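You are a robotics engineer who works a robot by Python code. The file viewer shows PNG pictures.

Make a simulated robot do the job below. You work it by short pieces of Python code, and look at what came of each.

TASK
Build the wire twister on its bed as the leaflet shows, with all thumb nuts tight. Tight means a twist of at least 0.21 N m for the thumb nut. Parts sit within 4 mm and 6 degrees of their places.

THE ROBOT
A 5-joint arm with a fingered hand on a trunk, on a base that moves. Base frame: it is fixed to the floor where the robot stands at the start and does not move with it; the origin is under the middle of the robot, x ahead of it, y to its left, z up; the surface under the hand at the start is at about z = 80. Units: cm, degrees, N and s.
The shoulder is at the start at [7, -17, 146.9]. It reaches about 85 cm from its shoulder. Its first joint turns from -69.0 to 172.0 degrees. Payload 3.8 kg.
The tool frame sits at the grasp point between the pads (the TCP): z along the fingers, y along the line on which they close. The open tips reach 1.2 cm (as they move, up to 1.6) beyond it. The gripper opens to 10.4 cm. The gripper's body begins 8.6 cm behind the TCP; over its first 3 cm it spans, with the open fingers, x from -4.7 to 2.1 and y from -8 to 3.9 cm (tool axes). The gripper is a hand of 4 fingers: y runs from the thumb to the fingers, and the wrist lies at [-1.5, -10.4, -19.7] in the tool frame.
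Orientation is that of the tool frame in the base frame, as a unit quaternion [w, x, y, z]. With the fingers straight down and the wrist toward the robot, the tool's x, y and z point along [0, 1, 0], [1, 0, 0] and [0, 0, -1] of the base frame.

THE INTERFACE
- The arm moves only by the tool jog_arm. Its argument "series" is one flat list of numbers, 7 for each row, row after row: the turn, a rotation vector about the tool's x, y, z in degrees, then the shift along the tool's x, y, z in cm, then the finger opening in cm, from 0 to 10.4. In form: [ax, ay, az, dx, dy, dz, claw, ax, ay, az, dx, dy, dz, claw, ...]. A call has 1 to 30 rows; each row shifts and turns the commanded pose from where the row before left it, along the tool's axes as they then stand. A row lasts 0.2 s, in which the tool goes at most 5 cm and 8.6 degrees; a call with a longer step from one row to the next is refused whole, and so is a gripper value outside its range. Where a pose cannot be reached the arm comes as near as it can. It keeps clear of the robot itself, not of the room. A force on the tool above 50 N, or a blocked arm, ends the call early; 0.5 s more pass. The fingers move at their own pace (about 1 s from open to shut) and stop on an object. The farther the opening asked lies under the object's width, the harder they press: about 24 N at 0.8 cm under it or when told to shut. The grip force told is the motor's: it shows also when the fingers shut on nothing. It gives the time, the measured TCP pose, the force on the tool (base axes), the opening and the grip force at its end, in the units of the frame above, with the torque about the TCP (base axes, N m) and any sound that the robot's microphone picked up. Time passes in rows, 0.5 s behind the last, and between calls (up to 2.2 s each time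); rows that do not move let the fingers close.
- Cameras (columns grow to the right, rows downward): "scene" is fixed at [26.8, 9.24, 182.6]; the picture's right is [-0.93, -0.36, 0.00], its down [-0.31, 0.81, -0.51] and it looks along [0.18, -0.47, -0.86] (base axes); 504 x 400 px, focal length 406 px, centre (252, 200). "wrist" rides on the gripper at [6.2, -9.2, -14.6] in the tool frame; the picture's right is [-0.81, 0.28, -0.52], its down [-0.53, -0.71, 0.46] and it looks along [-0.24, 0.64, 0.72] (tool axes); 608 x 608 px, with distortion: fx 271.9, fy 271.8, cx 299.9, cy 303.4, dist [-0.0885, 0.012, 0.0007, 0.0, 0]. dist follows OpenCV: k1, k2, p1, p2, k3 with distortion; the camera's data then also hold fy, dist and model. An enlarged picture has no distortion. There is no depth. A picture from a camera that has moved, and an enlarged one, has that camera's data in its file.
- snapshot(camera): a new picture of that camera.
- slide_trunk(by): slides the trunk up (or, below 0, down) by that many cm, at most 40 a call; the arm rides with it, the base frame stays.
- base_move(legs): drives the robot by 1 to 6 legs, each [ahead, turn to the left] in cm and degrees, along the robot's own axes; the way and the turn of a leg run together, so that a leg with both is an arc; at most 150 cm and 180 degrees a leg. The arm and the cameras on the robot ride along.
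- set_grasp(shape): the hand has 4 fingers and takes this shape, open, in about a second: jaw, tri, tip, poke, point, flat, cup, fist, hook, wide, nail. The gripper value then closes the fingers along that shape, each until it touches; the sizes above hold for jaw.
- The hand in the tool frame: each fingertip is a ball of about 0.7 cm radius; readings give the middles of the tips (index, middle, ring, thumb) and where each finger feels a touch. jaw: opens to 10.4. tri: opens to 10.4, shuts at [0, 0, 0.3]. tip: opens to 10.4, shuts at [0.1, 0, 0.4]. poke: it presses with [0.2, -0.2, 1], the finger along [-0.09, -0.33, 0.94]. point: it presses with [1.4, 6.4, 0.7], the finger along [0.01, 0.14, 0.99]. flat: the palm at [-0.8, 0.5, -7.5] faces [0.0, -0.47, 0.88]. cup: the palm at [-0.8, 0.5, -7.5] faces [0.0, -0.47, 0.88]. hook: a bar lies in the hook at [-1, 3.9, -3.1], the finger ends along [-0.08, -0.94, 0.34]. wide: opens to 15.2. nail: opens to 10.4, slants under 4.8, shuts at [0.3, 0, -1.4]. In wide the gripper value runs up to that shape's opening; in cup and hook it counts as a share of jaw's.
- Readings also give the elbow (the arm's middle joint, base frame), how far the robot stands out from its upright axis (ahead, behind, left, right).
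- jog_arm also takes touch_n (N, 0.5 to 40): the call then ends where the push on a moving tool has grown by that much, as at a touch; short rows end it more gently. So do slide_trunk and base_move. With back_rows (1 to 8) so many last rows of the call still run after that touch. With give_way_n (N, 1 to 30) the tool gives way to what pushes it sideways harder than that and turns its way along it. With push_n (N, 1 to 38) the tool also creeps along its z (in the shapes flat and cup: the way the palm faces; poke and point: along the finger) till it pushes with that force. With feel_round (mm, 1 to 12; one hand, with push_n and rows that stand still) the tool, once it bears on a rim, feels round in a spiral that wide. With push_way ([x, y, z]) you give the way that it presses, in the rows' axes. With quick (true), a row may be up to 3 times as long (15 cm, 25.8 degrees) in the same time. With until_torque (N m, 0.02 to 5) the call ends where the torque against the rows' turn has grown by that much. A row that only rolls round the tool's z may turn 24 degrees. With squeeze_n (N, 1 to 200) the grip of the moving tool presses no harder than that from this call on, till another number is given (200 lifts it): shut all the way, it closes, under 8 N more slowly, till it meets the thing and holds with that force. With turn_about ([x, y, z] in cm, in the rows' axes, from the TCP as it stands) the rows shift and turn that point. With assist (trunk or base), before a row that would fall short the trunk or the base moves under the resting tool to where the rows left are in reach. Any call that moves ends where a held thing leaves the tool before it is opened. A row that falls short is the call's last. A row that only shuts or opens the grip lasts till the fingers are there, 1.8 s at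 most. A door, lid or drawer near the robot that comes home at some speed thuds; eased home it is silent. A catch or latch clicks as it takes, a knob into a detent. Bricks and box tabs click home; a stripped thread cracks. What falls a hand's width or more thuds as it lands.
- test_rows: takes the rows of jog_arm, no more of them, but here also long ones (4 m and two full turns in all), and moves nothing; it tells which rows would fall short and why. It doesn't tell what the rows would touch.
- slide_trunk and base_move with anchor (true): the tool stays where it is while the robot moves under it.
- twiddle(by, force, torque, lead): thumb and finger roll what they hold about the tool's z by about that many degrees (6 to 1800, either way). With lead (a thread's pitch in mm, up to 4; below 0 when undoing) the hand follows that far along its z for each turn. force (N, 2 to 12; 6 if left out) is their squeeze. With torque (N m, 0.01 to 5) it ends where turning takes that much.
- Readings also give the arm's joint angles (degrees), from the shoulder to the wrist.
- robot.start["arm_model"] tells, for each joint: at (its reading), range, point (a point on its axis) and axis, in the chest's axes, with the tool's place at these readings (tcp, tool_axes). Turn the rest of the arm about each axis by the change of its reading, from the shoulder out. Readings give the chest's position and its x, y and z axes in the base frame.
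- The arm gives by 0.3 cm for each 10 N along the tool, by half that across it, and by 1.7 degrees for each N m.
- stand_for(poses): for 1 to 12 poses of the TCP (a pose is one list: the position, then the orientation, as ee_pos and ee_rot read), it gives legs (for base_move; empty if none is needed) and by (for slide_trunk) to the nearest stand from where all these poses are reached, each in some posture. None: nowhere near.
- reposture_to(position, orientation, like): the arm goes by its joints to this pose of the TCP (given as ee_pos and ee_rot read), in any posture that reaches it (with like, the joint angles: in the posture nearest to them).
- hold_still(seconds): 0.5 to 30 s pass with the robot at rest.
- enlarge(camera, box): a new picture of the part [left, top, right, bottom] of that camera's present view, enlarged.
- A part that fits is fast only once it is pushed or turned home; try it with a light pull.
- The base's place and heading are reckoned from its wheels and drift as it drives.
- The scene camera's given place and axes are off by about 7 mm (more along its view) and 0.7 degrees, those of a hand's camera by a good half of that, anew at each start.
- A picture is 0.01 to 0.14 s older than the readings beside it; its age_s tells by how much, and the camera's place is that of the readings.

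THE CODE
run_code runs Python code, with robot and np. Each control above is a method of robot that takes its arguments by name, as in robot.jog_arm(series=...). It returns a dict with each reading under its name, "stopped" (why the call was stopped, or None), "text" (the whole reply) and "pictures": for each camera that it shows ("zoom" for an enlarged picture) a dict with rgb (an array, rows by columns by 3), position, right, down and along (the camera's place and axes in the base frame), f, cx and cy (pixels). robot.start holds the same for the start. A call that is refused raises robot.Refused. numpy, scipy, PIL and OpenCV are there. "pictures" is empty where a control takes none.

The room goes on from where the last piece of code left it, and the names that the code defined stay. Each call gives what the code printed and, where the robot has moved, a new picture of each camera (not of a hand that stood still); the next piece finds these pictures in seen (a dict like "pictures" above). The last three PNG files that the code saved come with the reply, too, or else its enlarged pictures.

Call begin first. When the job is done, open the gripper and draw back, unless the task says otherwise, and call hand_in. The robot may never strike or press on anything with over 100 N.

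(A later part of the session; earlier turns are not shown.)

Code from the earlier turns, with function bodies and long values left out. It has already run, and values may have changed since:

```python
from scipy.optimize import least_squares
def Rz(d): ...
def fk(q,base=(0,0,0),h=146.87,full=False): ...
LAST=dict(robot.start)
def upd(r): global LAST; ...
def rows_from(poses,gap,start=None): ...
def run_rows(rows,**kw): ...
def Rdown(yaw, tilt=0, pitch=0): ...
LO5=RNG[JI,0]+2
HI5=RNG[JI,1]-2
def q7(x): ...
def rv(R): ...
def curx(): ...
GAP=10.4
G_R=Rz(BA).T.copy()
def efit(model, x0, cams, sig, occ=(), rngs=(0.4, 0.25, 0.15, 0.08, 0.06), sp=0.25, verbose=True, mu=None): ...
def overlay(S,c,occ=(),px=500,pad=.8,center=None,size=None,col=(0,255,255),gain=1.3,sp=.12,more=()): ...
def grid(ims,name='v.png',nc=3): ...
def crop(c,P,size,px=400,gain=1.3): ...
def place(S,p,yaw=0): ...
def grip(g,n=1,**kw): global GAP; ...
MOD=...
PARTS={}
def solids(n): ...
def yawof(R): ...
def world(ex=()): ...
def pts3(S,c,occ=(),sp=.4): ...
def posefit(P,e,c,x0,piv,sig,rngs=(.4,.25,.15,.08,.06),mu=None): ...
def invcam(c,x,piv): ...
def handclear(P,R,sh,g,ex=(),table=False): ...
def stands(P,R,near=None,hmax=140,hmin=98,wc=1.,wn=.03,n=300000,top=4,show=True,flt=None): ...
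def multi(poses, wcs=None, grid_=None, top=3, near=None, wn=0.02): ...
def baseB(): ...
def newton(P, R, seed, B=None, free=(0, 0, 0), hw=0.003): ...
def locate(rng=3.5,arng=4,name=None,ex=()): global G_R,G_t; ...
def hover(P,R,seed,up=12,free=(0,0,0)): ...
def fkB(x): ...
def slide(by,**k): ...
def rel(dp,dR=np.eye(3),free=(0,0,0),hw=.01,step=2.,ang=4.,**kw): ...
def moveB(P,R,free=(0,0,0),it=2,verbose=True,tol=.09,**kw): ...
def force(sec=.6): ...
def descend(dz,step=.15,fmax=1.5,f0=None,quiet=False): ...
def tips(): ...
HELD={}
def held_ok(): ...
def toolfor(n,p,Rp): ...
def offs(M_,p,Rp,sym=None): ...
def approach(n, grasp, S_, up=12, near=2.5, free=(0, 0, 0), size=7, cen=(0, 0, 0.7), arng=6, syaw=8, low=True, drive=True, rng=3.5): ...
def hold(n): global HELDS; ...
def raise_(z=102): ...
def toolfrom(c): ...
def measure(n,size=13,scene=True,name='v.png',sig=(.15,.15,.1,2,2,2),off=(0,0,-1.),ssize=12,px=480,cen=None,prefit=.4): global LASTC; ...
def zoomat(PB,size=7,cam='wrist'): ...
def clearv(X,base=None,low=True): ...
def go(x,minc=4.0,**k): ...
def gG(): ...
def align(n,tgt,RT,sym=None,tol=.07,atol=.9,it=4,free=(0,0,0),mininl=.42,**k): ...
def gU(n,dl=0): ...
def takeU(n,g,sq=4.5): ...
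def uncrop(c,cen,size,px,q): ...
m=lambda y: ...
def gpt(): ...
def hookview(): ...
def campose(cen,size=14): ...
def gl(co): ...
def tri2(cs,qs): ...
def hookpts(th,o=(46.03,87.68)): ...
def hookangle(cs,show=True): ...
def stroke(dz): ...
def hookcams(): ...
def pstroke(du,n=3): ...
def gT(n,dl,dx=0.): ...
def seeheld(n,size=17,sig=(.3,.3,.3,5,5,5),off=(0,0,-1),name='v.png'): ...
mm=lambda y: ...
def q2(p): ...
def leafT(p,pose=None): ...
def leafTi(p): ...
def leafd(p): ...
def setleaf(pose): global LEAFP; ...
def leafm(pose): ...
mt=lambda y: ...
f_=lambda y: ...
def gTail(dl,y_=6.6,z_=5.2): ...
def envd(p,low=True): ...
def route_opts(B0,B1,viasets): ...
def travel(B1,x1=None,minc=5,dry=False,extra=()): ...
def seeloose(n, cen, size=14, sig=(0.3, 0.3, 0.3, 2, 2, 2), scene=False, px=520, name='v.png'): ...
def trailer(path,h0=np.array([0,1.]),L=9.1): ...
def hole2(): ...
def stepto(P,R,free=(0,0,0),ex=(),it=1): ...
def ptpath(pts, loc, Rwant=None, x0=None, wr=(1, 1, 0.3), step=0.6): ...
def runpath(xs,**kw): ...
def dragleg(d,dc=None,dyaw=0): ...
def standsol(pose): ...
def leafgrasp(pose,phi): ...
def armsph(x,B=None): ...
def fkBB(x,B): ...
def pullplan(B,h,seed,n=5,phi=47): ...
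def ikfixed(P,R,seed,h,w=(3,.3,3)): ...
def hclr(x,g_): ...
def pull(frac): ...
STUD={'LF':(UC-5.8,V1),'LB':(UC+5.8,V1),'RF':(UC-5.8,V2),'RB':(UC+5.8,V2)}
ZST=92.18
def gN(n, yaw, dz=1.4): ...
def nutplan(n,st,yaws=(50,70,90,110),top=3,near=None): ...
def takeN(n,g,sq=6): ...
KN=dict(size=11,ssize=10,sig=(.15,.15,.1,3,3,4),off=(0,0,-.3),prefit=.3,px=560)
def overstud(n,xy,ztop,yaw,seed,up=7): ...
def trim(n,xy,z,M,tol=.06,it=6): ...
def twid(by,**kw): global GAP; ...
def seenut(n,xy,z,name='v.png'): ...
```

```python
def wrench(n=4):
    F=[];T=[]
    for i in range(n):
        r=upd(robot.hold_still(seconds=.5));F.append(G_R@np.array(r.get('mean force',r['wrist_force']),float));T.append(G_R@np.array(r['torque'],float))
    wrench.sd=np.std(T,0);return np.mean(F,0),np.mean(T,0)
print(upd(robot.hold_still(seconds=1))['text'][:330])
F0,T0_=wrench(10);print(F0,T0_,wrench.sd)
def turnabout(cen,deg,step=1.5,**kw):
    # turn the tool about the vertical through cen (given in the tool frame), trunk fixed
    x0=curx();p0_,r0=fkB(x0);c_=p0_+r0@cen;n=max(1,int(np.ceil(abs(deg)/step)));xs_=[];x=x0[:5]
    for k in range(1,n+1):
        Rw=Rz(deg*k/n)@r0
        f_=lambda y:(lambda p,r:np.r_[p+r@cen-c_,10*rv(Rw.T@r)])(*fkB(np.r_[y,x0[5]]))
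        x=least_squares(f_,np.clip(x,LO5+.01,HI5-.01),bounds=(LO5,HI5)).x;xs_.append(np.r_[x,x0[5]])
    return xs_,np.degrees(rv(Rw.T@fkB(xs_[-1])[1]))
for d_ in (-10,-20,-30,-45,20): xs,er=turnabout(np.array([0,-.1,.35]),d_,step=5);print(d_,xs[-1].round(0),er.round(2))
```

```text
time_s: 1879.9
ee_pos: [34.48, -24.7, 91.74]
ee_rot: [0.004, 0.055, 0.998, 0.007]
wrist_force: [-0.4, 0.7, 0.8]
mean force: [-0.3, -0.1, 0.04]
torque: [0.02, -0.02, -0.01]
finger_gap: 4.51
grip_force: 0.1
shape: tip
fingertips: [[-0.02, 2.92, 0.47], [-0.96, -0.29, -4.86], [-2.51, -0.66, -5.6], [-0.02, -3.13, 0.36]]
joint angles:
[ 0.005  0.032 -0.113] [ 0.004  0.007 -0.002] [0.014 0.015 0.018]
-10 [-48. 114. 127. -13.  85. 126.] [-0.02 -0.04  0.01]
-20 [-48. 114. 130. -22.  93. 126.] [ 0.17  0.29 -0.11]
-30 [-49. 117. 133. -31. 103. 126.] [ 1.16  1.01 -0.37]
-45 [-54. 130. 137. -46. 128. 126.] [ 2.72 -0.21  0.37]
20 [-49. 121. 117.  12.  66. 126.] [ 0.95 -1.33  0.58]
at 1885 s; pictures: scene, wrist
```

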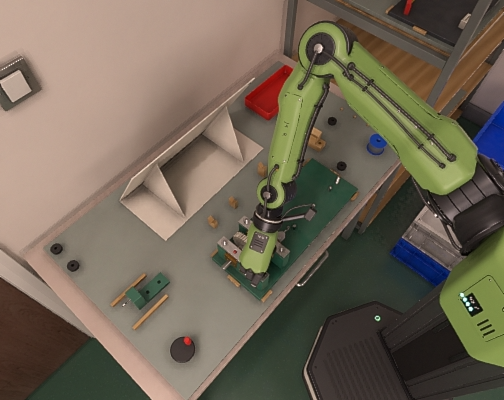

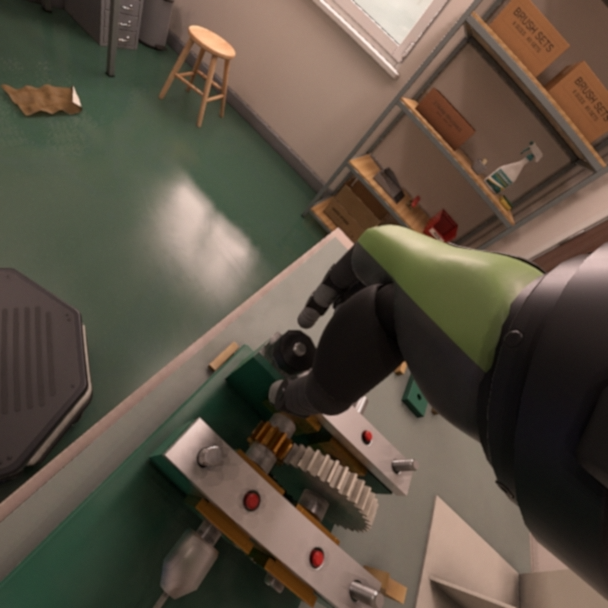

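```python
def centerN(n,xy,z,want=(.03,-.1,1.38),tol=.08,it=4):
    for i in range(it):
        P,R=seenut(n,xy,z,name=None);a=PARTS[n];d=np.r_[xy,z]-(P+R@np.array(want))
        if np.linalg.norm(d[:2])<tol or i==it-1: break
        rel([d[0],d[1],0])
    if abs(d[2])>.06: slide(d[2])
def tighten(n,xy,z,goal=.28,sq=20,step=4,maxdeg=40,back=12,cen=True):
    if back: runpath(turnabout(np.array([0,-.1,.35]),back,step=3)[0])
    if cen: centerN(n,xy,z)
    y0_=yawof(PARTS[n]['R']);F0,Tq0=wrench(4)
    grip(0.,1,squeeze_n=6);r=grip(0.,3,squeeze_n=sq);F,T=wrench(2);print('closed',r['finger_gap'],r['grip_force'],(F-F0).round(1),(T-Tq0).round(2),tips()[1:])
    done=0;tq=0
    while done<maxdeg:
        s_=step if tq<goal-.06 else step/2
        xs_,er=turnabout(np.array([0,-.1,.35]),-s_,step=2)
        if np.linalg.norm(er)>1.5: print('arm at its end');break
        runpath(xs_);done+=s_;F,T=wrench(3);tq=(T-Tq0)[2];print('%.0f deg: twist %.3f'%(done,tq),'F',(F-F0).round(1),'gap',LAST['finger_gap'],LAST['grip_force'],tips()[1:],[l for l in LAST['text'].split('\n') if 'sound' in l or 'heard' in l])
        if tq>goal or np.linalg.norm(F-F0)>15: break
    return done,tq
grip(3.6,3)
done,tq=tighten('N1',STUD['LF'],90.32)
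```

```text
N1 at [42.77 -9.47 90.35 10.79] inl 0.61 in tool [0.01 0.08 1.44] tilt [ 0.7 -1.1  0. ]
N1 at [42.77 -9.47 90.36 10.48] inl 0.64 in tool [ 0.07 -0.02  1.42] tilt [ 0.8 -1.   0. ]
N1 at [42.77 -9.47 90.36 10.34] inl 0.65 in tool [ 0.08 -0.11  1.51] tilt [ 0.7 -1.1  0. ]
closed 2.32 20.1 [-0.5 -1.1 -0.2] [ 0.01 -0.02  0.15] ['touch: [[-0.09, 1.26, 0.27], -, -, [-0.02, -1.62, 0.23]]']
4 deg: twist 0.147 F [ 0.4 -4.6  1.8] gap 2.21 20.5 ['touch: [[-0.12, 1.21, 0.29], -, -, [0.04, -1.68, 0.33]]'] []
8 deg: twist 0.123 F [ 0.9 -3.1  3.2] gap 2.29 19.3 ['touch: [[0.27, 1.25, 0.42], -, -, [0.51, -1.52, 0.33]]'] []
12 deg: twist 0.070 F [-2.2 -7.5  2.1] gap 2.14 20.2 ['touch: [[0.11, 1.1, 0.29], -, -, [0.34, -1.61, 0.29]]'] []
16 deg: twist 0.007 F [-3.  -7.8  3.5] gap 2.1 20.4 ['touch: [[-0.01, 1.09, 0.27], -, -, [0.09, -1.6, 0.32]]'] []
20 deg: twist 0.043 F [-4.4 -7.5  3. ] gap 2.13 19.8 ['touch: [[0.01, 1.06, 0.33], -, -, [-0.02, -1.58, 0.33]]'] []
24 deg: twist 0.187 F [-5.9 -5.8  0.9] gap 2.13 19.9 ['touch: [[0.01, 1.23, 0.29], -, -, [-0.07, -1.48, 0.3]]'] []
28 deg: twist 0.277 F [-6.6 -4.4  0.2] gap 2.13 20.2 ['touch: [[0.04, 1.28, 0.33], -, -, [-0.01, -1.49, 0.29]]'] []
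30 deg: twist 0.303 F [-7.  -2.5  0.2] gap 2.11 19.9 ['touch: [[0.02, 1.26, 0.39], -, -, [0.17, -1.35, 0.29]]'] []
at 1913 s; pictures: scene, wrist, 2490_zoom.png, 2493_zoom.png, 2496_zoom.png
```

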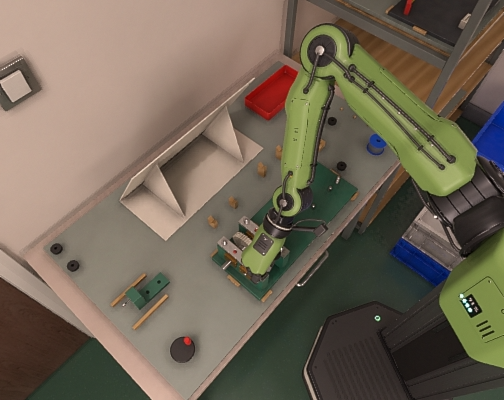

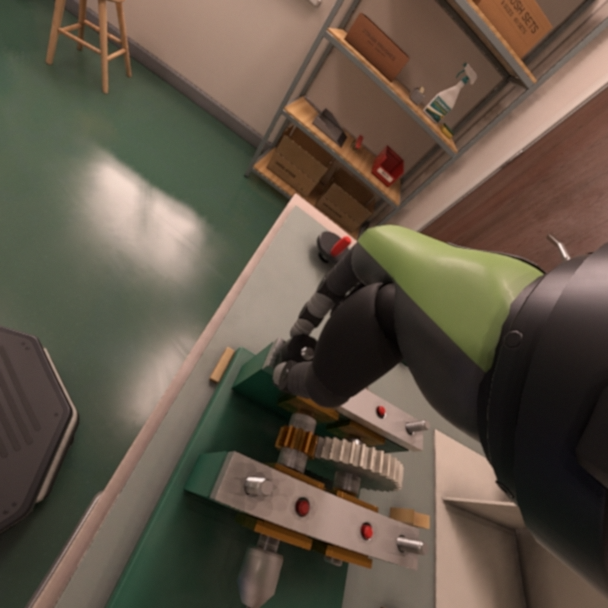

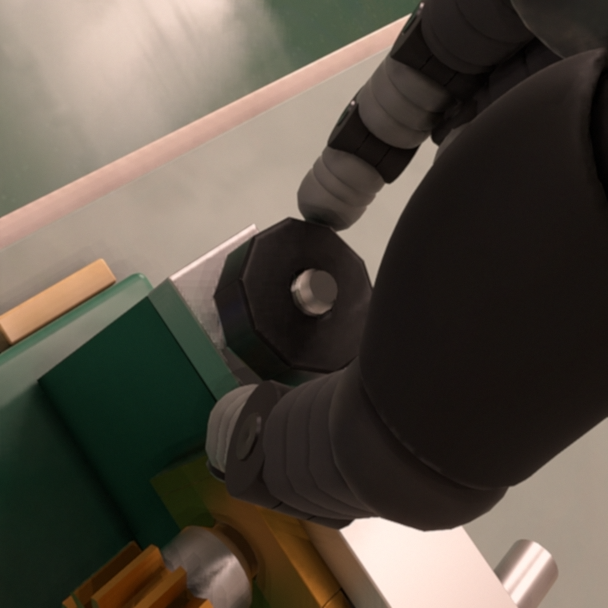

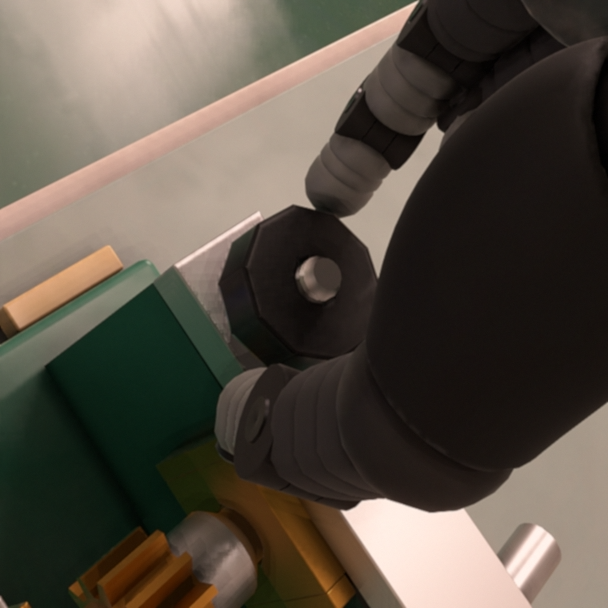

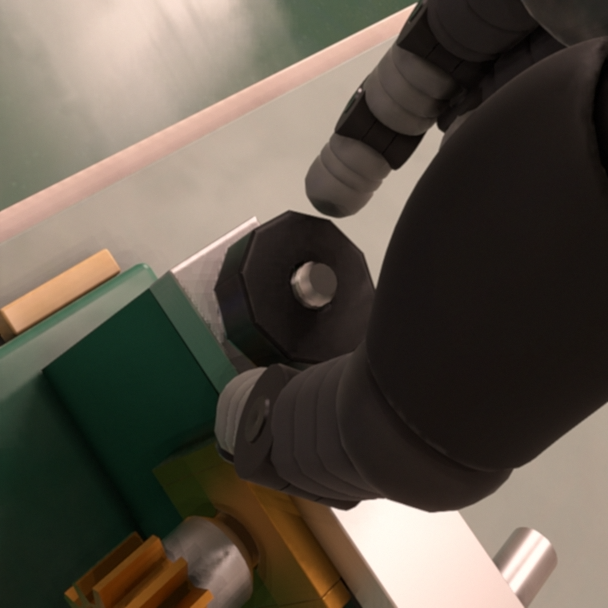

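```python
F1,T1_=wrench(6);print('held',F1,T1_)
grip(3.6,4,squeeze_n=200);F1,T1_=wrench(3);print('free',F1,T1_)
Pv,Rv=seenut('N1',STUD['LF'],90.32)
```

```text
held [-6.912 -2.505 -0.002] [0.054 0.026 0.292]
free [-0.035 -0.136  0.037] [ 0.006 -0.005  0.007]
N1 at [42.79 -9.47 90.26  0.67] inl 0.54 in tool [-0.61 -0.06  1.38] tilt [ 0.6 -0.3  0. ]
at 1921 s; pictures: scene, wrist, v.png
```

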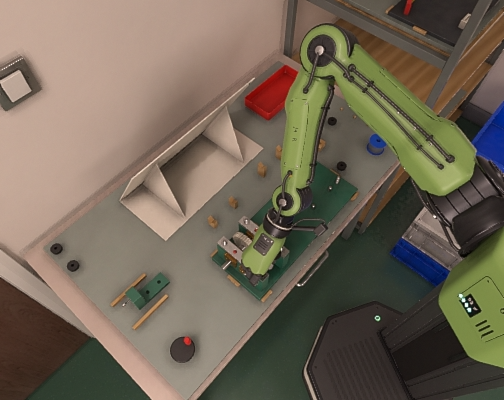

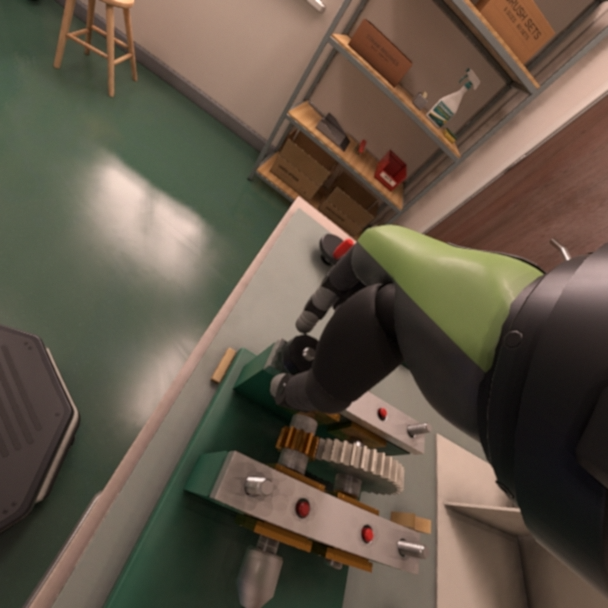

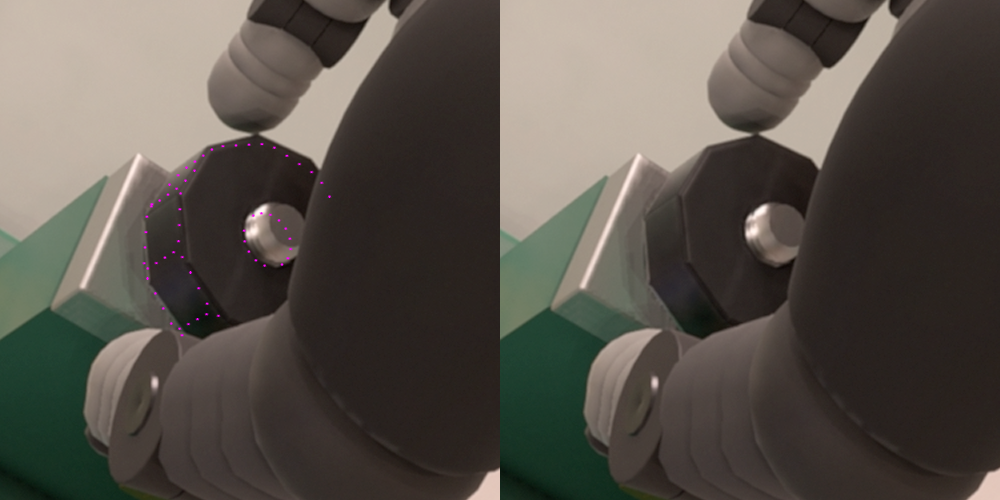

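```python
slide(8); PARTS['N1']['p']=np.array([*STUD['LF'],90.32])
def yawT(R): a_=R@[0,1,0];return np.degrees(np.arctan2(a_[1],a_[0]))
def nutplan(n,xy,zs,top=2,near=None,mc=.3):
    alts=[gN(n,yw)() for yw in range(-180,180,36)];alts=[a_ for a_ in alts if handclear(*a_,'tip',3.8,[n])[0][1]>1.0]
    yaws=[yw for yw in range(-170,180,10) if handclear(np.array([*xy,zs+1.42]),Rdown(yw),'tip',3.5,[n])[0][1]>mc and min(handclear(np.array([*xy,zs+1.42]),Rdown(yw+d_),'tip',2.8,[n])[0][1] for d_ in (15,-15))>.2]
    pl=[(np.array([*xy,zs+1.8]),Rdown(yw)) for yw in yaws]
    print(n,'pick yaws',[round(yawT(a_[1])) for a_ in alts],'place yaws',yaws)
    o=multi([alts,pl],wcs=[.5,1.2],top=top,near=baseB() if near is None else near)
    for k in o: k['yaw']=(yawT(alts[k['alt'][0]][1]),yaws[k['alt'][1]]);print('   yaws',k['yaw'])
    return o,alts,pl
PL={}
for n_,st in (('N3','RF'),('N3','RB'),('N4','LB'),('N5','LB'),('N4','RB')):
    print('==',n_,st);PL[n_,st]=nutplan(n_,STUD[st],90.32)
```

```text
== N3 RF
N3 pick yaws [178, -146, -110, -74, -38, -2, 34, 70, 106, 142] place yaws [-160, -150, -140, -130, -120, -110, -100, -90, -80, -70, -60, -50, -40, -30, -20, -10, 10, 20, 30, 40, 50, 60, 70, 80, 90, 100, 110, 120, 130, 140, 150, 160]
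B [ -2.5 -39.5  60. ] tot 8.3
      [-46.  58.  40.  32.  78. 137.   6.] 3.9
      [-46. 119. 121.  -4.  88. 125.  25.] 4.2
B [  0. -27.  45.] tot 9.2
      [-51.  67.  56.   5. 105. 135.   5.] 3.9
      [-47. 123. 125.   5.  71. 125.  26.] 5.1
   yaws (np.float64(34.0982031052086), 100)
   yaws (np.float64(-1.9017968947914028), 110)
== N3 RB
N3 pick yaws [178, -146, -110, -74, -38, -2, 34, 70, 106, 142] place yaws [-170, -160, -150, -140, -130, -120, -110, -100, -50, -40, -30, -20, 20, 30, 40, 50, 60, 70, 80, 90, 120, 130, 140, 150, 160, 170]
B [  2.5 -27.   45. ] tot 7.7
      [-47.  62.  55.   5.  98. 137.   5.] 3.3
      [-46. 120. 118.  -4.  93. 125.  18.] 4.2
B [ -2.5 -42.   60. ] tot 8.6
      [-46.  58.  45.  27.  78. 138.   6.] 3.9
      [-45. 123. 100.  11. 100. 122.  19.] 4.4
   yaws (np.float64(-1.9017968947914028), 80)
   yaws (np.float64(34.0982031052086), 90)
== N4 LB
N4 pick yaws [179, -109, -37, -1, 35, 71, 107, 143] place yaws [-170, -160, -150, -140, -130, -90, -80, -70, -60, -50, -40, -30, -20, 20, 30, 40, 50, 100, 110, 120, 130, 140, 150, 160, 170]
B [ 52.5  65.5 -22.5] tot 10.6
      [-44. 125. 105.  23.  80. 112.   4.] 2.4
      [-51.  84.  66.   8. 106. 136.   9.] 5.4
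B [37.5 63.  -7.5] tot 10.9
      [-43. 125.  94.  26.  92. 109.   4.] 2.5
      [-52.  80.  60.  17.  98. 138.  11.] 5.8
   yaws (np.float64(34.80917414530815), -50)
   yaws (np.float64(34.80917414530815), -30)
== N5 LB
N5 pick yaws [-16, 20, 56] place yaws [-170, -160, -150, -140, -130, -90, -80, -70, -60, -50, -40, -30, -20, 20, 30, 40, 50, 100, 110, 120, 130, 140, 150, 160, 170]
B [ 60.   63.  -22.5] tot 11.0
      [-44. 123. 116.   3.  90. 114.   1.] 2.1
      [-52.  77.  52.  33.  83. 138.  11.] 6.1
B [45.  65.5 -7.5] tot 11.5
      [-46. 122.  95.  14. 100. 112.   1.] 2.6
      [-51.  75.  47.  30.  92. 138.  11.] 6.2
   yaws (np.float64(20.04257033836968), -30)
   yaws (np.float64(20.04257033836968), -30)
== N4 RB
N4 pick yaws [179, -109, -37, -1, 35, 71, 107, 143] place yaws [-170, -160, -150, -140, -130, -120, -110, -100, -50, -40, -30, -20, 20, 30, 40, 50, 60, 70, 80, 90, 120, 130, 140, 150, 160, 170]
B [ 47.5  58.  -15. ] tot 10.7
      [-44. 124. 115.   9.  86. 113.   4.] 2.1
      [-52.  81.  57.  18. 101. 137.   9.] 6.0
B [25.  53.   7.5] tot 11.0
      [-45. 125.  90.  19. 104. 110.   4.] 2.6
      [-52.  76.  48.  25.  98. 138.  11.] 6.3
   yaws (np.float64(34.80917414530815), -40)
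   yaws (np.float64(34.80917414530815), -20)
at 1922 s; pictures: scene, wrist
```

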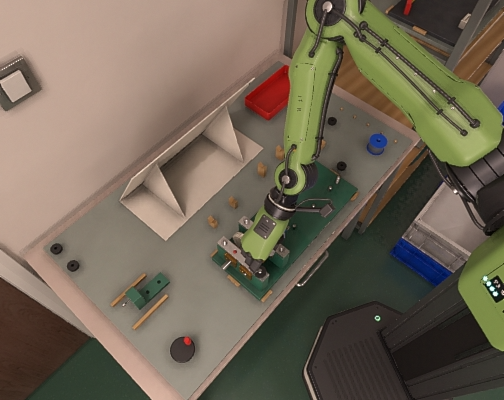

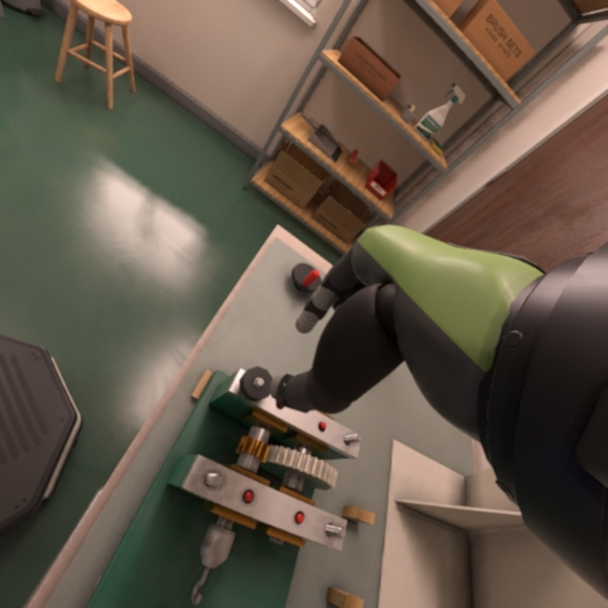

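```python
o=PL['N3','RF'][0][0];S_=dict(B=o['B'],x=o['xs'][0]);XP=o['xs'][1];YP=o['yaw'][1]
grip(3.8,3);raise_(104);g=gN('N3',o['yaw'][0])
approach('N3',g,S_,up=14,near=3,size=7,cen=(0,0,1.),arng=10,syaw=12)
takeN('N3',g)
```

```text
raised to [ 42.   -9.5 104.1]
legs [[0.0, 17.0], [-10.0, 0.0], [0.0, -17.0]] carry 0 clear 15.3 gap 16.2
base [ -2.4 -39.5  60.1]
ik [-46.   57.8  39.8  32.1  77.7 137.3] err 0.0 [ 0.  0. -0.]
locate d [-0.09   0.029 -0.013 -0.023 -0.025  0.054] score 0.68/0.47 inl 0.32 n 948 base [ -2.286 -39.42   60.028]
N3 [ 61.273 -67.034  81.163 -16.021] inl 0.73 n 138
hand clearance [('guide', 5.71), ('shelf', 7.68), ('tray', 11.59)]
ik [-47.   58.6  38.9  35.8  75.6 136.4] [-0. -0.  0.] (5.4, 'shelf')
moveB x [-46.4  58.3  38.6  35.7  75.5 139.5] err [-0.025 -0.075  0.27 ] [-0.305  0.195  0.379] F [-0.2, -0.5, -0.7]
N3 [ 61.246 -66.931  81.185 -17.668] inl 0.78 n 115
in tool [0.02 0.07 2.66] inl 0.72
in tool [ 0.08 -0.17  2.43] inl 0.82
in tool [-0.01  0.    2.48] inl 0.75
yaw off [-0.303  0.198 -1.084]
82.68:(0.2 0.2 -0.2) 82.68:(0.3 0.0 0.0) 82.62:(-0.2 0.1 0.2) 82.38:(0.3 0.4 0.1) 82.37:(-0.5 -0.3 -0.2) 82.37:(0.2 0.4 1.2)
closed 2.76 6.2 ['fingertips: [[0.08, 1.98, 0.38], [-0.84, -0.4, -5.66], [-2.49, -0.57, -6.4], [-0.05, -2.0, 0.33]]', 'touch: [[-0.09, 1.6, 0.38], -, -, [0.01, -1.39, 0.31]]'] [ 0.094  0.183 -0.2  ]
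inhand [0.06 0.13 1.29] d [ 0.01  0.18 -0.11 -0.8  -0.26  0.23] inl 0.87 n 124
   tilt [ 0.2 -0.7  0. ] gap 2.76 ['touch: [[0.12, 1.57, 0.43], -, -, [-0.02, -1.39, 0.27]]']
at 1960 s; pictures: scene, wrist, v.png
```

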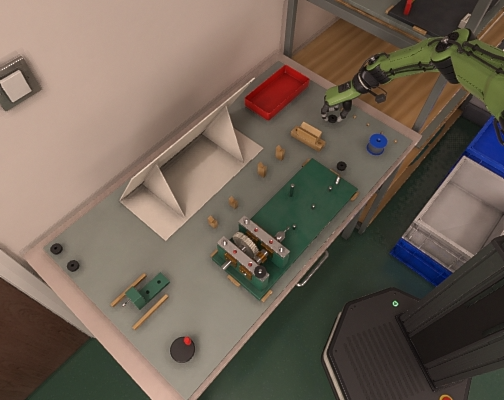

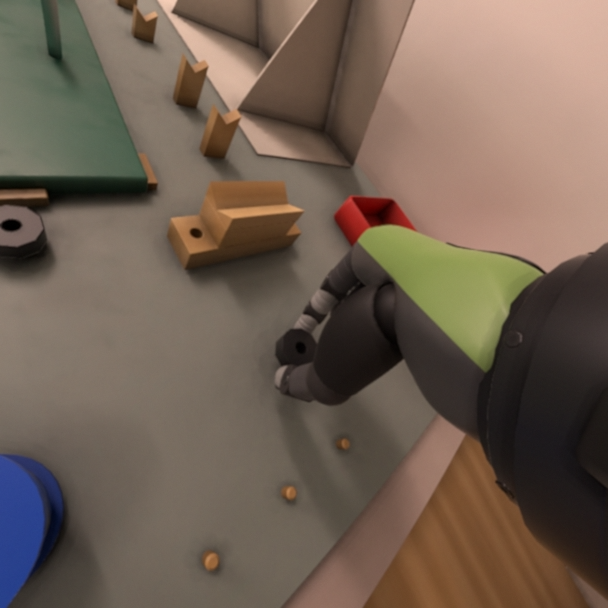

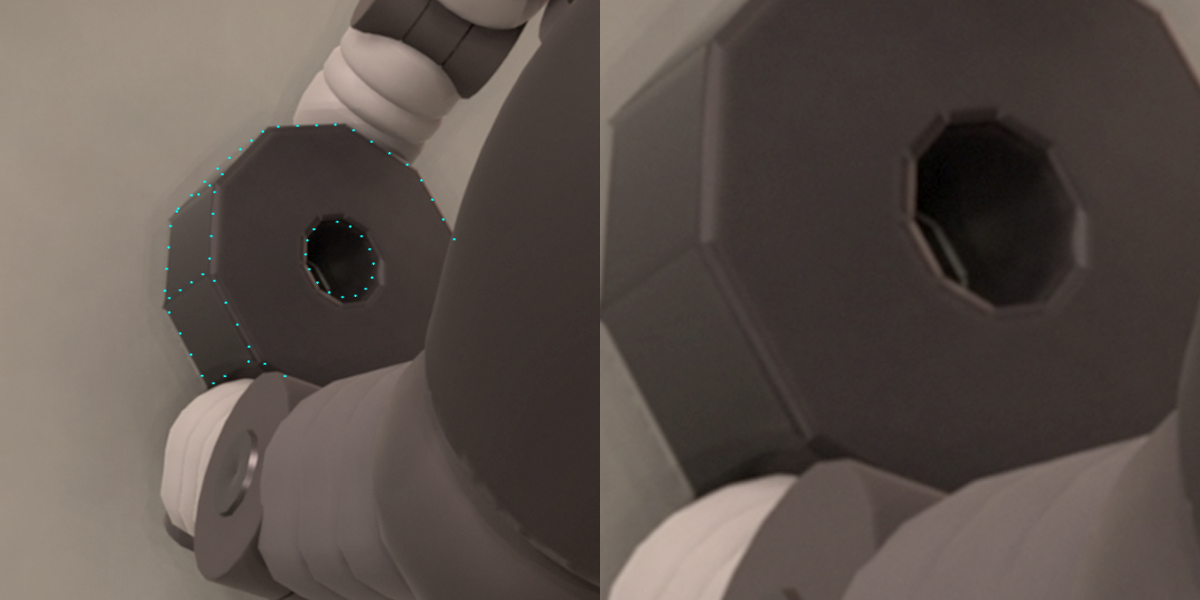

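```python
def overstud(n,xy,ztop,yaw,seed,up=7):
    Rt=Rdown(yaw);Rp=Rt@HELD[n][1];Rp=Rz(yawof(Rp));Pt,Rt=toolfor(n,[*xy,ztop+.45],Rp)
    x,y=hover(Pt,Rt,seed,up=up);go(y);held_ok();locate(rng=3.5);seeheld(n,size=6,sig=(.2,.2,.15,4,4,5),off=(0,0,-.6),name=None)
    Pt,Rt=toolfor(n,[*xy,ztop+.45],Rp);moveB(Pt+[0,0,2.],Rt,it=1);slide(-1.9)
    M=align(n,np.array([*xy,ztop+.45]),Rp,sym=2,tol=.15,atol=1.4,it=4,**KN);return trim(n,xy,ztop,M)
def lowerN(n,xy,ztop,M):
    f0=force(1);d,f=descend(M[0][2]-ztop+.3,.12,1.5,f0)
    if f[2]<1.5: d,f=descend(.8,.2,1.5,f0)
    if f[2]<1.5: d,f=descend(.8,.08,2.,f0)
    M=measure(n,**dict(KN,prefit=0));offs(M,[*xy,ztop],M[1],2);return M
raise_(101);print(clearv(curx()))
M=overstud('N3',STUD['RF'],ZST,YP,XP)
M=lowerN('N3',STUD['RF'],ZST,M)
```

```text
raised to [ 61.4 -67.1 101. ]
[2.669]
ik [-46.8 120.  120.7  -4.2  89.1 127.2] err 0.0 [-0.  0. -0.]
upright path: tilt 10 clear 2.7
gap 2.67 ['touch: [[-0.07, 1.57, 0.43], -, -, [-0.01, -1.41, 0.27]]']
locate d [ 0.07  -0.282 -0.026  0.039 -0.019  0.074] score 0.64/0.38 inl 0.27 n 1041 base [ -2.46  -38.978  59.953]
inhand [0.01 0.12 1.29] d [-0.05 -0.02  0.    0.8  -0.75  0.64] inl 0.80 n 121
   tilt [-0.8 -0.6  0. ] gap 2.67 ['touch: [[-0.12, 1.6, 0.36], -, -, [0.03, -1.35, 0.3]]']
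moveB x [-46.8 117.6 119.7  -2.4  86.5 129.5] err [-0.101 -0.127  0.086] [-0.345  0.394  0.017] F [-0.3, -0.3, 0.6]
cam [-0.04  0.19  0.   -0.05 -0.02 -0.14] inl 0.63 | inhand [0.05 0.14 1.34] d [0.04 0.03 0.05 1.63 2.49 0.7 ] inl 0.72 n 189
   part at [ 42.999 -17.671  92.612] need dp [-0.216  0.179  0.018] drot [ 1.671 -1.775  0.   ]
cam [-0.09  0.1  -0.    0.   -0.03 -0.21] inl 0.65 | inhand [0.08 0.11 1.3 ] d [ 0.03 -0.03 -0.04 -0.06  0.74 -0.13] inl 0.75 n 182
   part at [ 42.75  -17.408  92.457] need dp [ 0.033 -0.084  0.173] drot [ 0.528 -1.118  0.   ]
cam [-0.04  0.15 -0.02 -0.05 -0.01 -0.11] inl 0.64 | inhand [0.09 0.11 1.3 ] d [ 0.01 -0.    0.    0.14  0.04  0.18] inl 0.80 n 129
cam [-0.12  0.03  0.01 -0.05 -0.   -0.07] inl 0.65 | inhand [0.09 0.11 1.3 ] d [ 0.   -0.   -0.    0.12  0.03  0.04] inl 0.78 n 130
left [ 0.02  0.05 -0.48] tilt [-0.6  1.2  0. ]
93.73:(0.0 -0.1 0.0) 93.73:(-0.1 0.1 -0.2) 93.54:(-0.1 -0.0 -0.3) 93.47:(-0.7 -0.2 0.2) 93.31:(-0.5 -0.2 -0.3) 93.14:(-0.9 0.1 0.1) 93.14:(-0.3 -0.4 -0.2)
93.00:(-0.4 -0.0 -0.2) 92.68:(-0.5 0.5 0.2) 92.52:(-0.4 0.3 -0.2) 92.38:(-0.9 0.4 0.1)
92.26:(-1.7 0.2 -1.4) 92.25:(-1.7 0.9 -0.4) 92.17:(-1.3 0.5 1.0) 92.21:(-0.8 0.8 2.3)
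cam [-0.1   0.14  0.01 -0.01 -0.05 -0.2 ] inl 0.62 | inhand [0.04 0.2  1.33] d [-0.05  0.09  0.04 -0.15 -0.06 -0.01] inl 0.72 n 182
   part at [ 42.713 -17.492  90.868] need dp [ 0.07  -0.     1.312] drot [0. 0. 0.]
at 1998 s; pictures: scene, wrist, v.png
```

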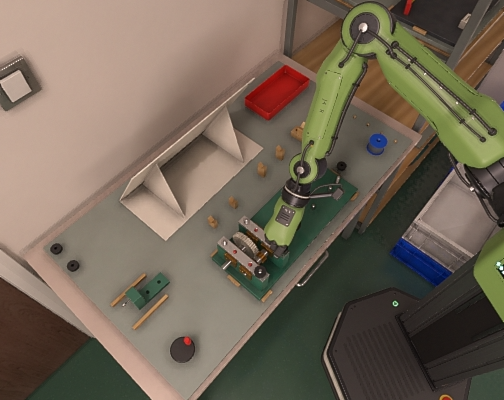

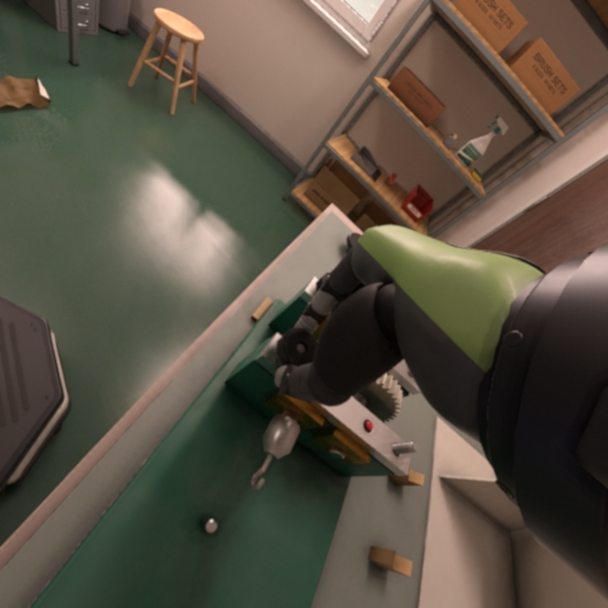

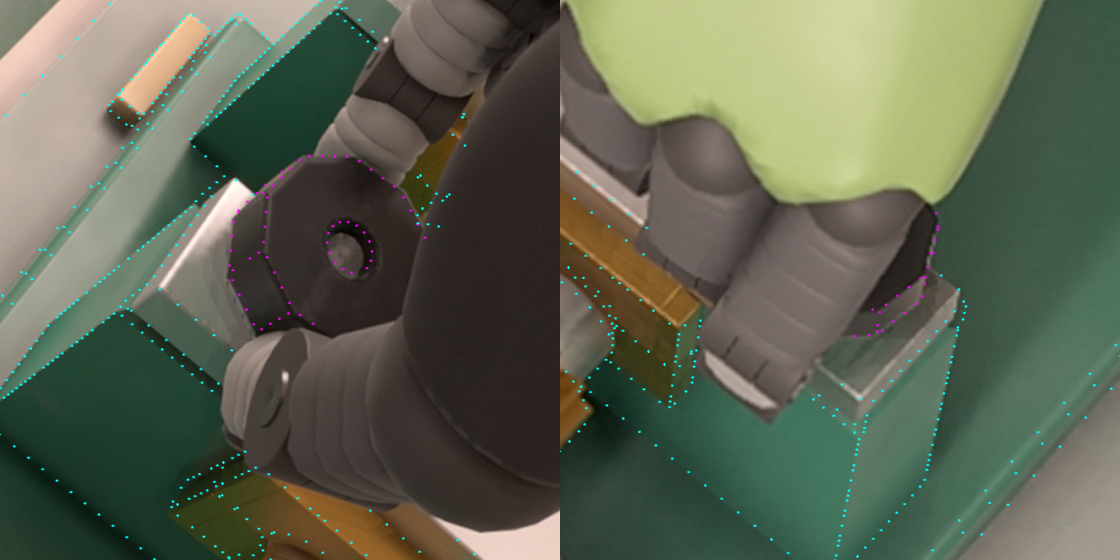

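```python
def tw(by,**kw):
    global GAP
    r=upd(robot.twiddle(by=by,**kw));GAP=float(r['finger_gap']);print('twiddle:',[l for l in r['text'].split('\n') if l.startswith(('fingers r','strokes','stopped','finger_gap','sound','heard'))]);return r
def rundown(n,xy,z0,zend,first=True,calls=6):
    hold(None);z=z0
    for i in range(calls):
        r=tw(400,force=6,**(dict(lead=1.25) if first and i==0 else {}))
        P,R=seenut(n,xy,max(z-.12,zend),name='v.png');zn=PARTS[n]['p'][2];t=R.T@(np.r_[xy,zn]-P)
        if r['stopped'] or r.get('fingers rolled',400)<330 or (z-zn<.03 and zn<zend+.1): break
        z=zn
        if abs(t[0]-.03)>.15 or abs(t[1]+.1)>.2: d=R@(t-[.03,-.1,t[2]]);rel([d[0],d[1],0])
        dz=max(zn-.07,zend)+1.42-(P[2])
        if abs(dz)>.05: slide(dz)
    return zn
zn=rundown('N3',STUD['RF'],90.85,90.32)
```

```text
twiddle: ['finger_gap: 3.15', 'fingers rolled: 400.0', 'strokes: 11']
N3 at [ 42.78 -17.49  90.64  -4.67] inl 0.71 in tool [0.07 0.15 1.19] tilt [ 1.8 -0.5  0. ]
twiddle: ['finger_gap: 2.7', 'fingers rolled: 400.0', 'strokes: 11']
N3 at [ 42.78 -17.49  90.51  30.08] inl 0.61 in tool [-0.   -0.    1.69] tilt [ 1.7 -0.4  0. ]
twiddle: ['finger_gap: 2.7', 'fingers rolled: 401.0', 'strokes: 12']
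N3 at [ 42.78 -17.49  90.37  29.12] inl 0.68 in tool [ 0.04 -0.06  1.38] tilt [ 1.7 -0.4  0. ]
twiddle: ['finger_gap: 3.28', 'fingers rolled: 57.0', 'strokes: 2', 'stopped: it turns too hard, or the strokes slip, at about 0.23 N m']
N3 at [ 42.78 -17.49  90.34  21.47] inl 0.63 in tool [ 0.05 -0.05  1.42] tilt [ 1.7 -0.4  0. ]
at 2081 s; pictures: scene, wrist, v.png
```

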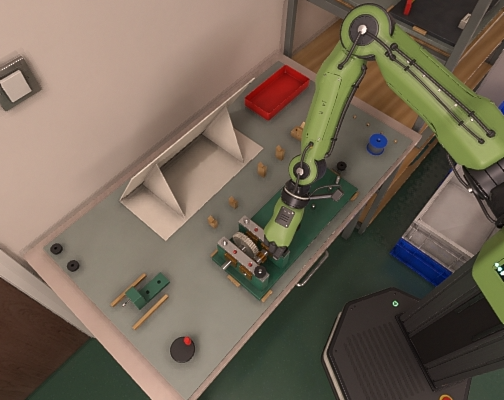

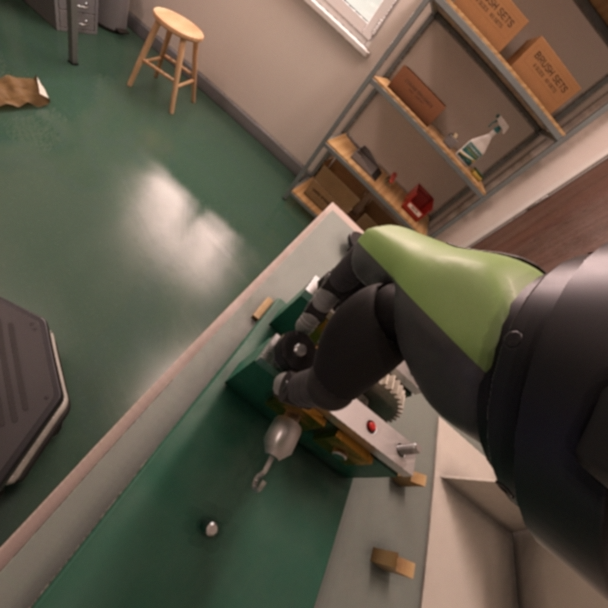

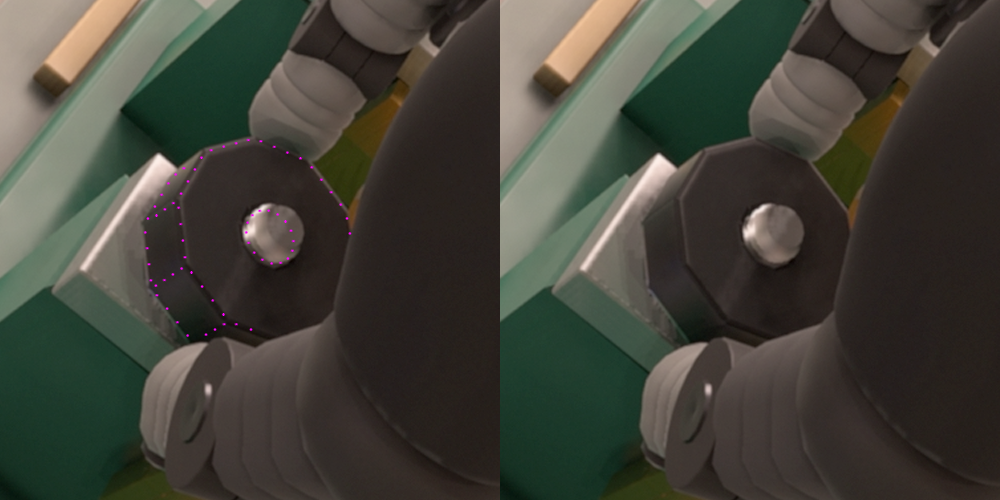

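```python
def tighten(n,xy,z,goal=.29,sq=20,maxdeg=36,lo=-6,level=True):
    grip(3.5,3,squeeze_n=200)
    P,R=seenut(n,xy,z,name=None);back=(yawof(PARTS[n]['R'])+18-yawT(R)-lo)%36+lo
    Rw=Rdown(yawT(R)+back);want=np.array([.03,-.1,1.42]);Pw=np.r_[xy,z]-Rw@want;print('back %.0f'%back,handclear(Pw,Rw,'tip',3.5,[n])[:2],handclear(Pw,Rz(-20)@Rw,'tip',2.6,[n])[:1])
    xs_,er=turnabout(np.array([0,-.1,.35]),back,step=3);runpath(xs_)
    centerN(n,xy,z,want=want)
    y0_=yawof(PARTS[n]['R']);F0,Tq0=wrench(4)
    xs_,er=turnabout(np.array([0,-.1,.35]),-maxdeg,step=1.5);ps=[fk(q7(x),(0,0,0),100) for x in [curx()]+xs_]
    grip(0.,1,squeeze_n=6);r=grip(0.,3,squeeze_n=sq);F,T=wrench(2);print('closed',r['finger_gap'],r['grip_force'],(F-F0).round(1),(T-Tq0).round(2),tips()[1:])
    k=0;tq=0
    while k<len(xs_):
        m_=2 if tq<goal-.09 else 1;m_=min(m_,len(xs_)-k)
        r=run_rows(rows_from(ps[k+1:k+1+m_],GAP,start=ps[k]));k+=m_;snd=[l for l in r['text'].split('\n') if 'sound' in l or 'heard' in l or 'reach' in l]
        F,T=wrench(3);tq=(T-Tq0)[2]
        if tq>goal-.02: F,T2_=wrench(4);tq=((T*3+T2_*4)/7-Tq0)[2]
        print('%.1f deg: twist %.3f'%(k*1.5,tq),'F',(F-F0).round(1),LAST['grip_force'],tips()[1:],snd or '')
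        if tq>goal or np.linalg.norm(F-F0)>14 or r['stopped']: break
    grip(3.5,4,squeeze_n=200);P,R=seenut(n,xy,z);print('nut turned by',round((y0_-yawof(PARTS[n]['R'])+6)%36-6,1));return tq
TQ={'N1':.30}
TQ['N3']=tighten('N3',STUD['RF'],90.32)
```

```text
N3 at [ 42.78 -17.49  90.34  21.78] inl 0.66 in tool [ 0.04 -0.05  1.43] tilt [ 1.7 -0.4  0. ]
back 11 [('T2', 0.81), ('bed', 1.27)] [('T2', 0.64)]
N3 at [ 42.78 -17.49  90.3   20.71] inl 0.69 in tool [-0.02  0.06  1.51] tilt [ 1.5 -1.2  0. ]
N3 at [ 42.78 -17.49  90.35  20.09] inl 0.65 in tool [0.   0.01 1.59] tilt [ 1.4 -1.3  0. ]
N3 at [ 42.78 -17.49  90.33  17.36] inl 0.60 in tool [ 0.06 -0.16  1.68] tilt [ 1.5 -1.2  0. ]
closed 2.13 15.6 [ 1.1 -0.4  0.3] [ 0.01 -0.03  0.02] ['touch: [[0.09, 1.27, 0.43], -, -, [0.1, -1.64, 0.32]]']
3.0 deg: twist 0.070 F [ 1.  -3.   1.9] 19.4 ['touch: [[0.75, 1.12, 0.38], -, -, [0.3, -1.59, 0.33]]'] 
6.0 deg: twist 0.183 F [ 1.4 -1.8  2.9] 20.1 ['touch: [[-0.01, 1.11, 0.4], -, -, [0.37, -1.74, 0.24]]'] 
9.0 deg: twist 0.187 F [ 1.5 -4.6  3.8] 20.1 ['touch: [[0.01, 1.06, 0.37], -, -, [0.17, -1.67, 0.33]]'] 
12.0 deg: twist 0.223 F [ 1.  -7.2  6. ] 20.2 ['touch: [[0.03, 1.07, 0.25], -, -, [0.07, -1.8, 0.32]]'] 
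13.5 deg: twist 0.203 F [ 0.8 -4.5  3.9] 19.8 ['touch: [[0.04, 1.11, 0.42], -, -, [0.09, -1.8, 0.3]]'] 
15.0 deg: twist 0.247 F [ 2.3 -6.   6. ] 19.8 ['touch: [[0.05, 1.09, 0.27], -, -, [0.03, -1.8, 0.29]]'] 
16.5 deg: twist 0.240 F [ 2.7 -6.4  4.8] 19.8 ['touch: [[0.03, 1.1, 0.2], -, -, [0.12, -1.73, 0.39]]'] 
18.0 deg: twist 0.240 F [ 3.1 -6.6  4.8] 20.0 ['touch: [[-0.04, 1.07, 0.27], -, -, [0.05, -1.79, 0.32]]'] 
19.5 deg: twist 0.220 F [ 2.6 -5.4  6.1] 19.8 ['touch: [[0.03, 1.15, 0.43], -, -, [0.18, -1.86, 0.29]]'] 
21.0 deg: twist 0.267 F [ 1.1 -2.8  3.5] 20.5 ['touch: [[-0.06, 1.05, 0.34], -, -, [0.26, -1.84, 0.25]]'] 
22.5 deg: twist 0.260 F [ 1.9 -4.6  3.4] 19.9 ['touch: [[-0.05, 1.11, 0.42], -, -, [0.12, -1.85, 0.28]]'] 
24.0 deg: twist 0.289 F [ 2.5 -4.5  4.3] 19.8 ['touch: [[0.11, 1.08, 0.46], -, -, [0.18, -1.92, 0.3]]'] 
25.5 deg: twist 0.270 F [ 2.5 -4.3  3.5] 20.0 ['touch: [[-0.08, 1.23, 0.35], -, -, [0.13, -1.69, 0.38]]'] 
27.0 deg: twist 0.233 F [ 0.9 -2.3  2.9] 20.0 ['touch: [[-0.09, 1.12, 0.41], -, -, [0.12, -1.7, 0.32]]'] 
28.5 deg: twist 0.279 F [ 0.1 -1.1  1.8] 19.7 ['touch: [[0.03, 1.19, 0.35], -, -, [0.07, -1.71, 0.24]]'] 
30.0 deg: twist 0.321 F [ 0.5 -0.7  1.5] 19.5 ['touch: [[0.1, 1.2, 0.38], -, -, [0.12, -1.7, 0.23]]'] 
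N3 at [ 42.78 -17.49  90.34  -4.47] inl 0.60 in tool [-0.01 -0.18  1.15] tilt [ 1.4 -1.8  0. ]
nut turned by 21.8
at 2134 s; pictures: scene, wrist, v.png
```

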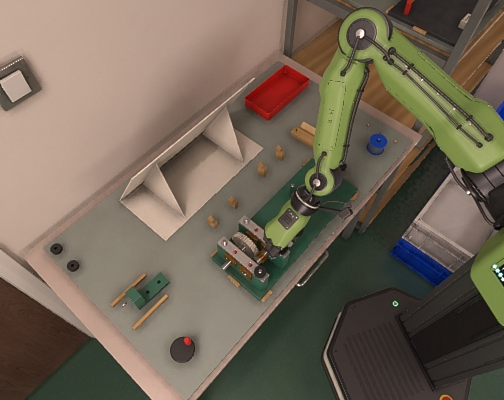

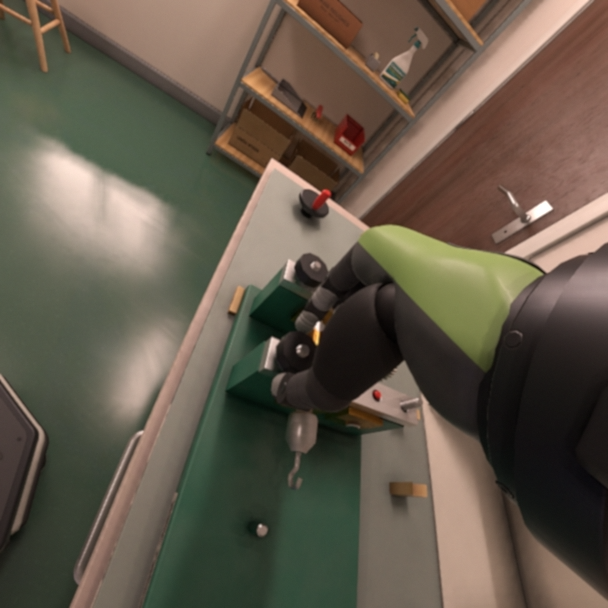

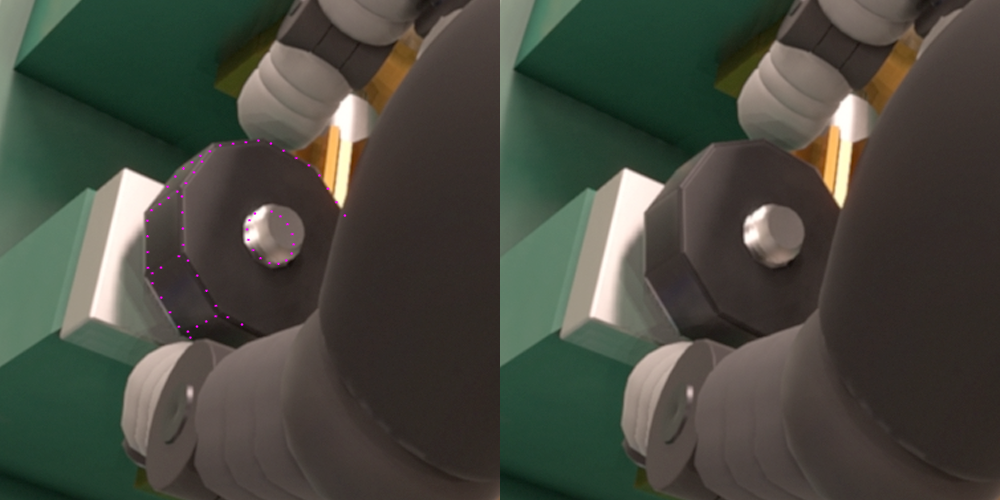

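```python
slide(9);PARTS['N3']['p']=np.array([*STUD['RF'],90.32])
def turnerr(B,x,xy,z,yaw,span=(16,-22)):
    P=np.r_[xy,z+1.42];x,ep,er=newton(P,Rdown(yaw),x,B=B);out=[]
    for d_ in span:
        y=x[:5]
        for k in np.linspace(0,1,5)[1:]:
            Rw=Rdown(yaw+d_*k);f_=lambda y:(lambda p,r:np.r_[p-P,10*rv(Rw.T@r)])(*fkBB(np.r_[y,x[5]],B));y=least_squares(f_,np.clip(y,LO5+.01,HI5-.01),bounds=(LO5,HI5)).x
        out.append(round(float(np.linalg.norm(np.degrees(rv(Rw.T@fkBB(np.r_[y,x[5]],B)[1])))),1))
    return x.round(0),out
for key in (('N4','LB'),('N5','LB'),('N4','RB')):
    for o in PL[key][0]: print(key,o['B'],o['yaw'][1],turnerr(o['B'],o['xs'][1],STUD[key[1]],90.32,o['yaw'][1]))
for st,yws in (('LB',(35,45,115,125,-35,-60)),('RB',(35,55,70,-35))):
    for yw in yws:
        s_=stands(np.r_[STUD[st],91.8],Rdown(yw),top=2,show=False,hmax=138,n=150000)
        for k in s_: print(st,yw,k['B'].round(0),'sc %.1f'%k['sc'],turnerr(k['B'],k['x'],STUD[st],90.32,yw))
```

```text
('N4', 'LB') [ 52.5  65.5 -22.5] -50 (array([-55.,  87.,  66.,   8., 109., 136.]), [3.3, 1.8])
('N4', 'LB') [37.5 63.  -7.5] -30 (array([-53.,  81.,  60.,  17.,  99., 137.]), [4.3, 2.0])
('N5', 'LB') [ 60.   63.  -22.5] -30 (array([-52.,  77.,  52.,  33.,  83., 137.]), [5.6, 6.0])
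('N5', 'LB') [45.  65.5 -7.5] -30 (array([-51.,  75.,  47.,  30.,  92., 137.]), [5.2, 4.4])
('N4', 'RB') [ 47.5  58.  -15. ] -40 (array([-53.,  82.,  57.,  18., 102., 136.]), [4.3, 2.4])
('N4', 'RB') [25.  53.   7.5] -20 (array([-52.,  76.,  48.,  25.,  98., 137.]), [4.8, 3.2])
LB 35 [ 7. 22.  0.] sc 3.5 (array([-44., 125., 111.,   4.,  98., 121.]), [3.4, 3.9])
LB 35 [-0.  5. 18.] sc 3.9 (array([-46., 128., 118., -16., 115., 123.]), [2.7, 5.0])
LB 45 [ 2. 13. 10.] sc 3.4 (array([-44., 125., 111.,   4.,  98., 121.]), [3.4, 3.9])
LB 45 [-2. -5. 28.] sc 3.9 (array([-46., 128., 118., -16., 115., 123.]), [2.7, 5.0])
LB 115 [  7. -33.  59.] sc 3.8 (array([-44., 125., 111.,  16.,  82., 121.]), [3.3, 2.9])
LB 115 [  7. -50.  79.] sc 4.0 (array([-45., 122.,  96.,  18.,  94., 121.]), [4.3, 5.7])
LB 125 [  7. -41.  71.] sc 4.4 (array([-47., 121., 102.,  22.,  78., 123.]), [3.3, 4.2])
LB 125 [  4. -26.  53.] sc 4.8 (array([-46., 127., 103.,  32.,  69., 121.]), [2.7, 5.0])
LB -35 [ 57.  55. -54.] sc 4.1 (array([-47., 122.,  98.,   6., 107., 123.]), [4.4, 6.0])
LB -35 [ 46.  58. -25.] sc 4.7 (array([-53.,  90.,  83.,   1.,  98., 136.]), [2.7, 0.6])
LB -60 [ 60.  55. -38.] sc 5.2 (array([-55.,  88.,  94., -17., 107., 138.]), [0.1, 2.1])
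LB -60 [-16.  43.  32.] sc 5.8 (array([ 73.,  71.,  42., -92.,  27.,  98.]), [3.3, 7.3])
RB 35 [ 7. 14.  0.] sc 3.5 (array([-44., 125., 111.,   4.,  98., 121.]), [3.4, 3.9])
RB 35 [-0. -3. 18.] sc 3.9 (array([-46., 128., 118., -16., 115., 123.]), [2.7, 5.0])
RB 55 [-1. -4. 20.] sc 3.4 (array([-44., 125., 111.,   4.,  98., 121.]), [3.4, 3.9])
RB 55 [ -2. -23.  38.] sc 3.9 (array([-46., 128., 118., -16., 115., 123.]), [2.7, 5.0])
RB 70 [ -2. -19.  35.] sc 3.4 (array([-44., 125., 111.,   4.,  98., 121.]), [3.4, 3.9])
RB 70 [ 4. -0. 14.] sc 3.8 (array([-44., 125., 111.,  16.,  82., 121.]), [3.3, 2.9])
RB -35 [ 61.  55. -51.] sc 5.3 (array([-49., 118.,  77.,  24., 106., 120.]), [5.6, 8.3])
RB -35 [-31.   0.  57.] sc 5.7 (array([ 73.,  71.,  42., -92.,  27.,  98.]), [3.3, 7.3])
at 2136 s; pictures: scene, wrist
```

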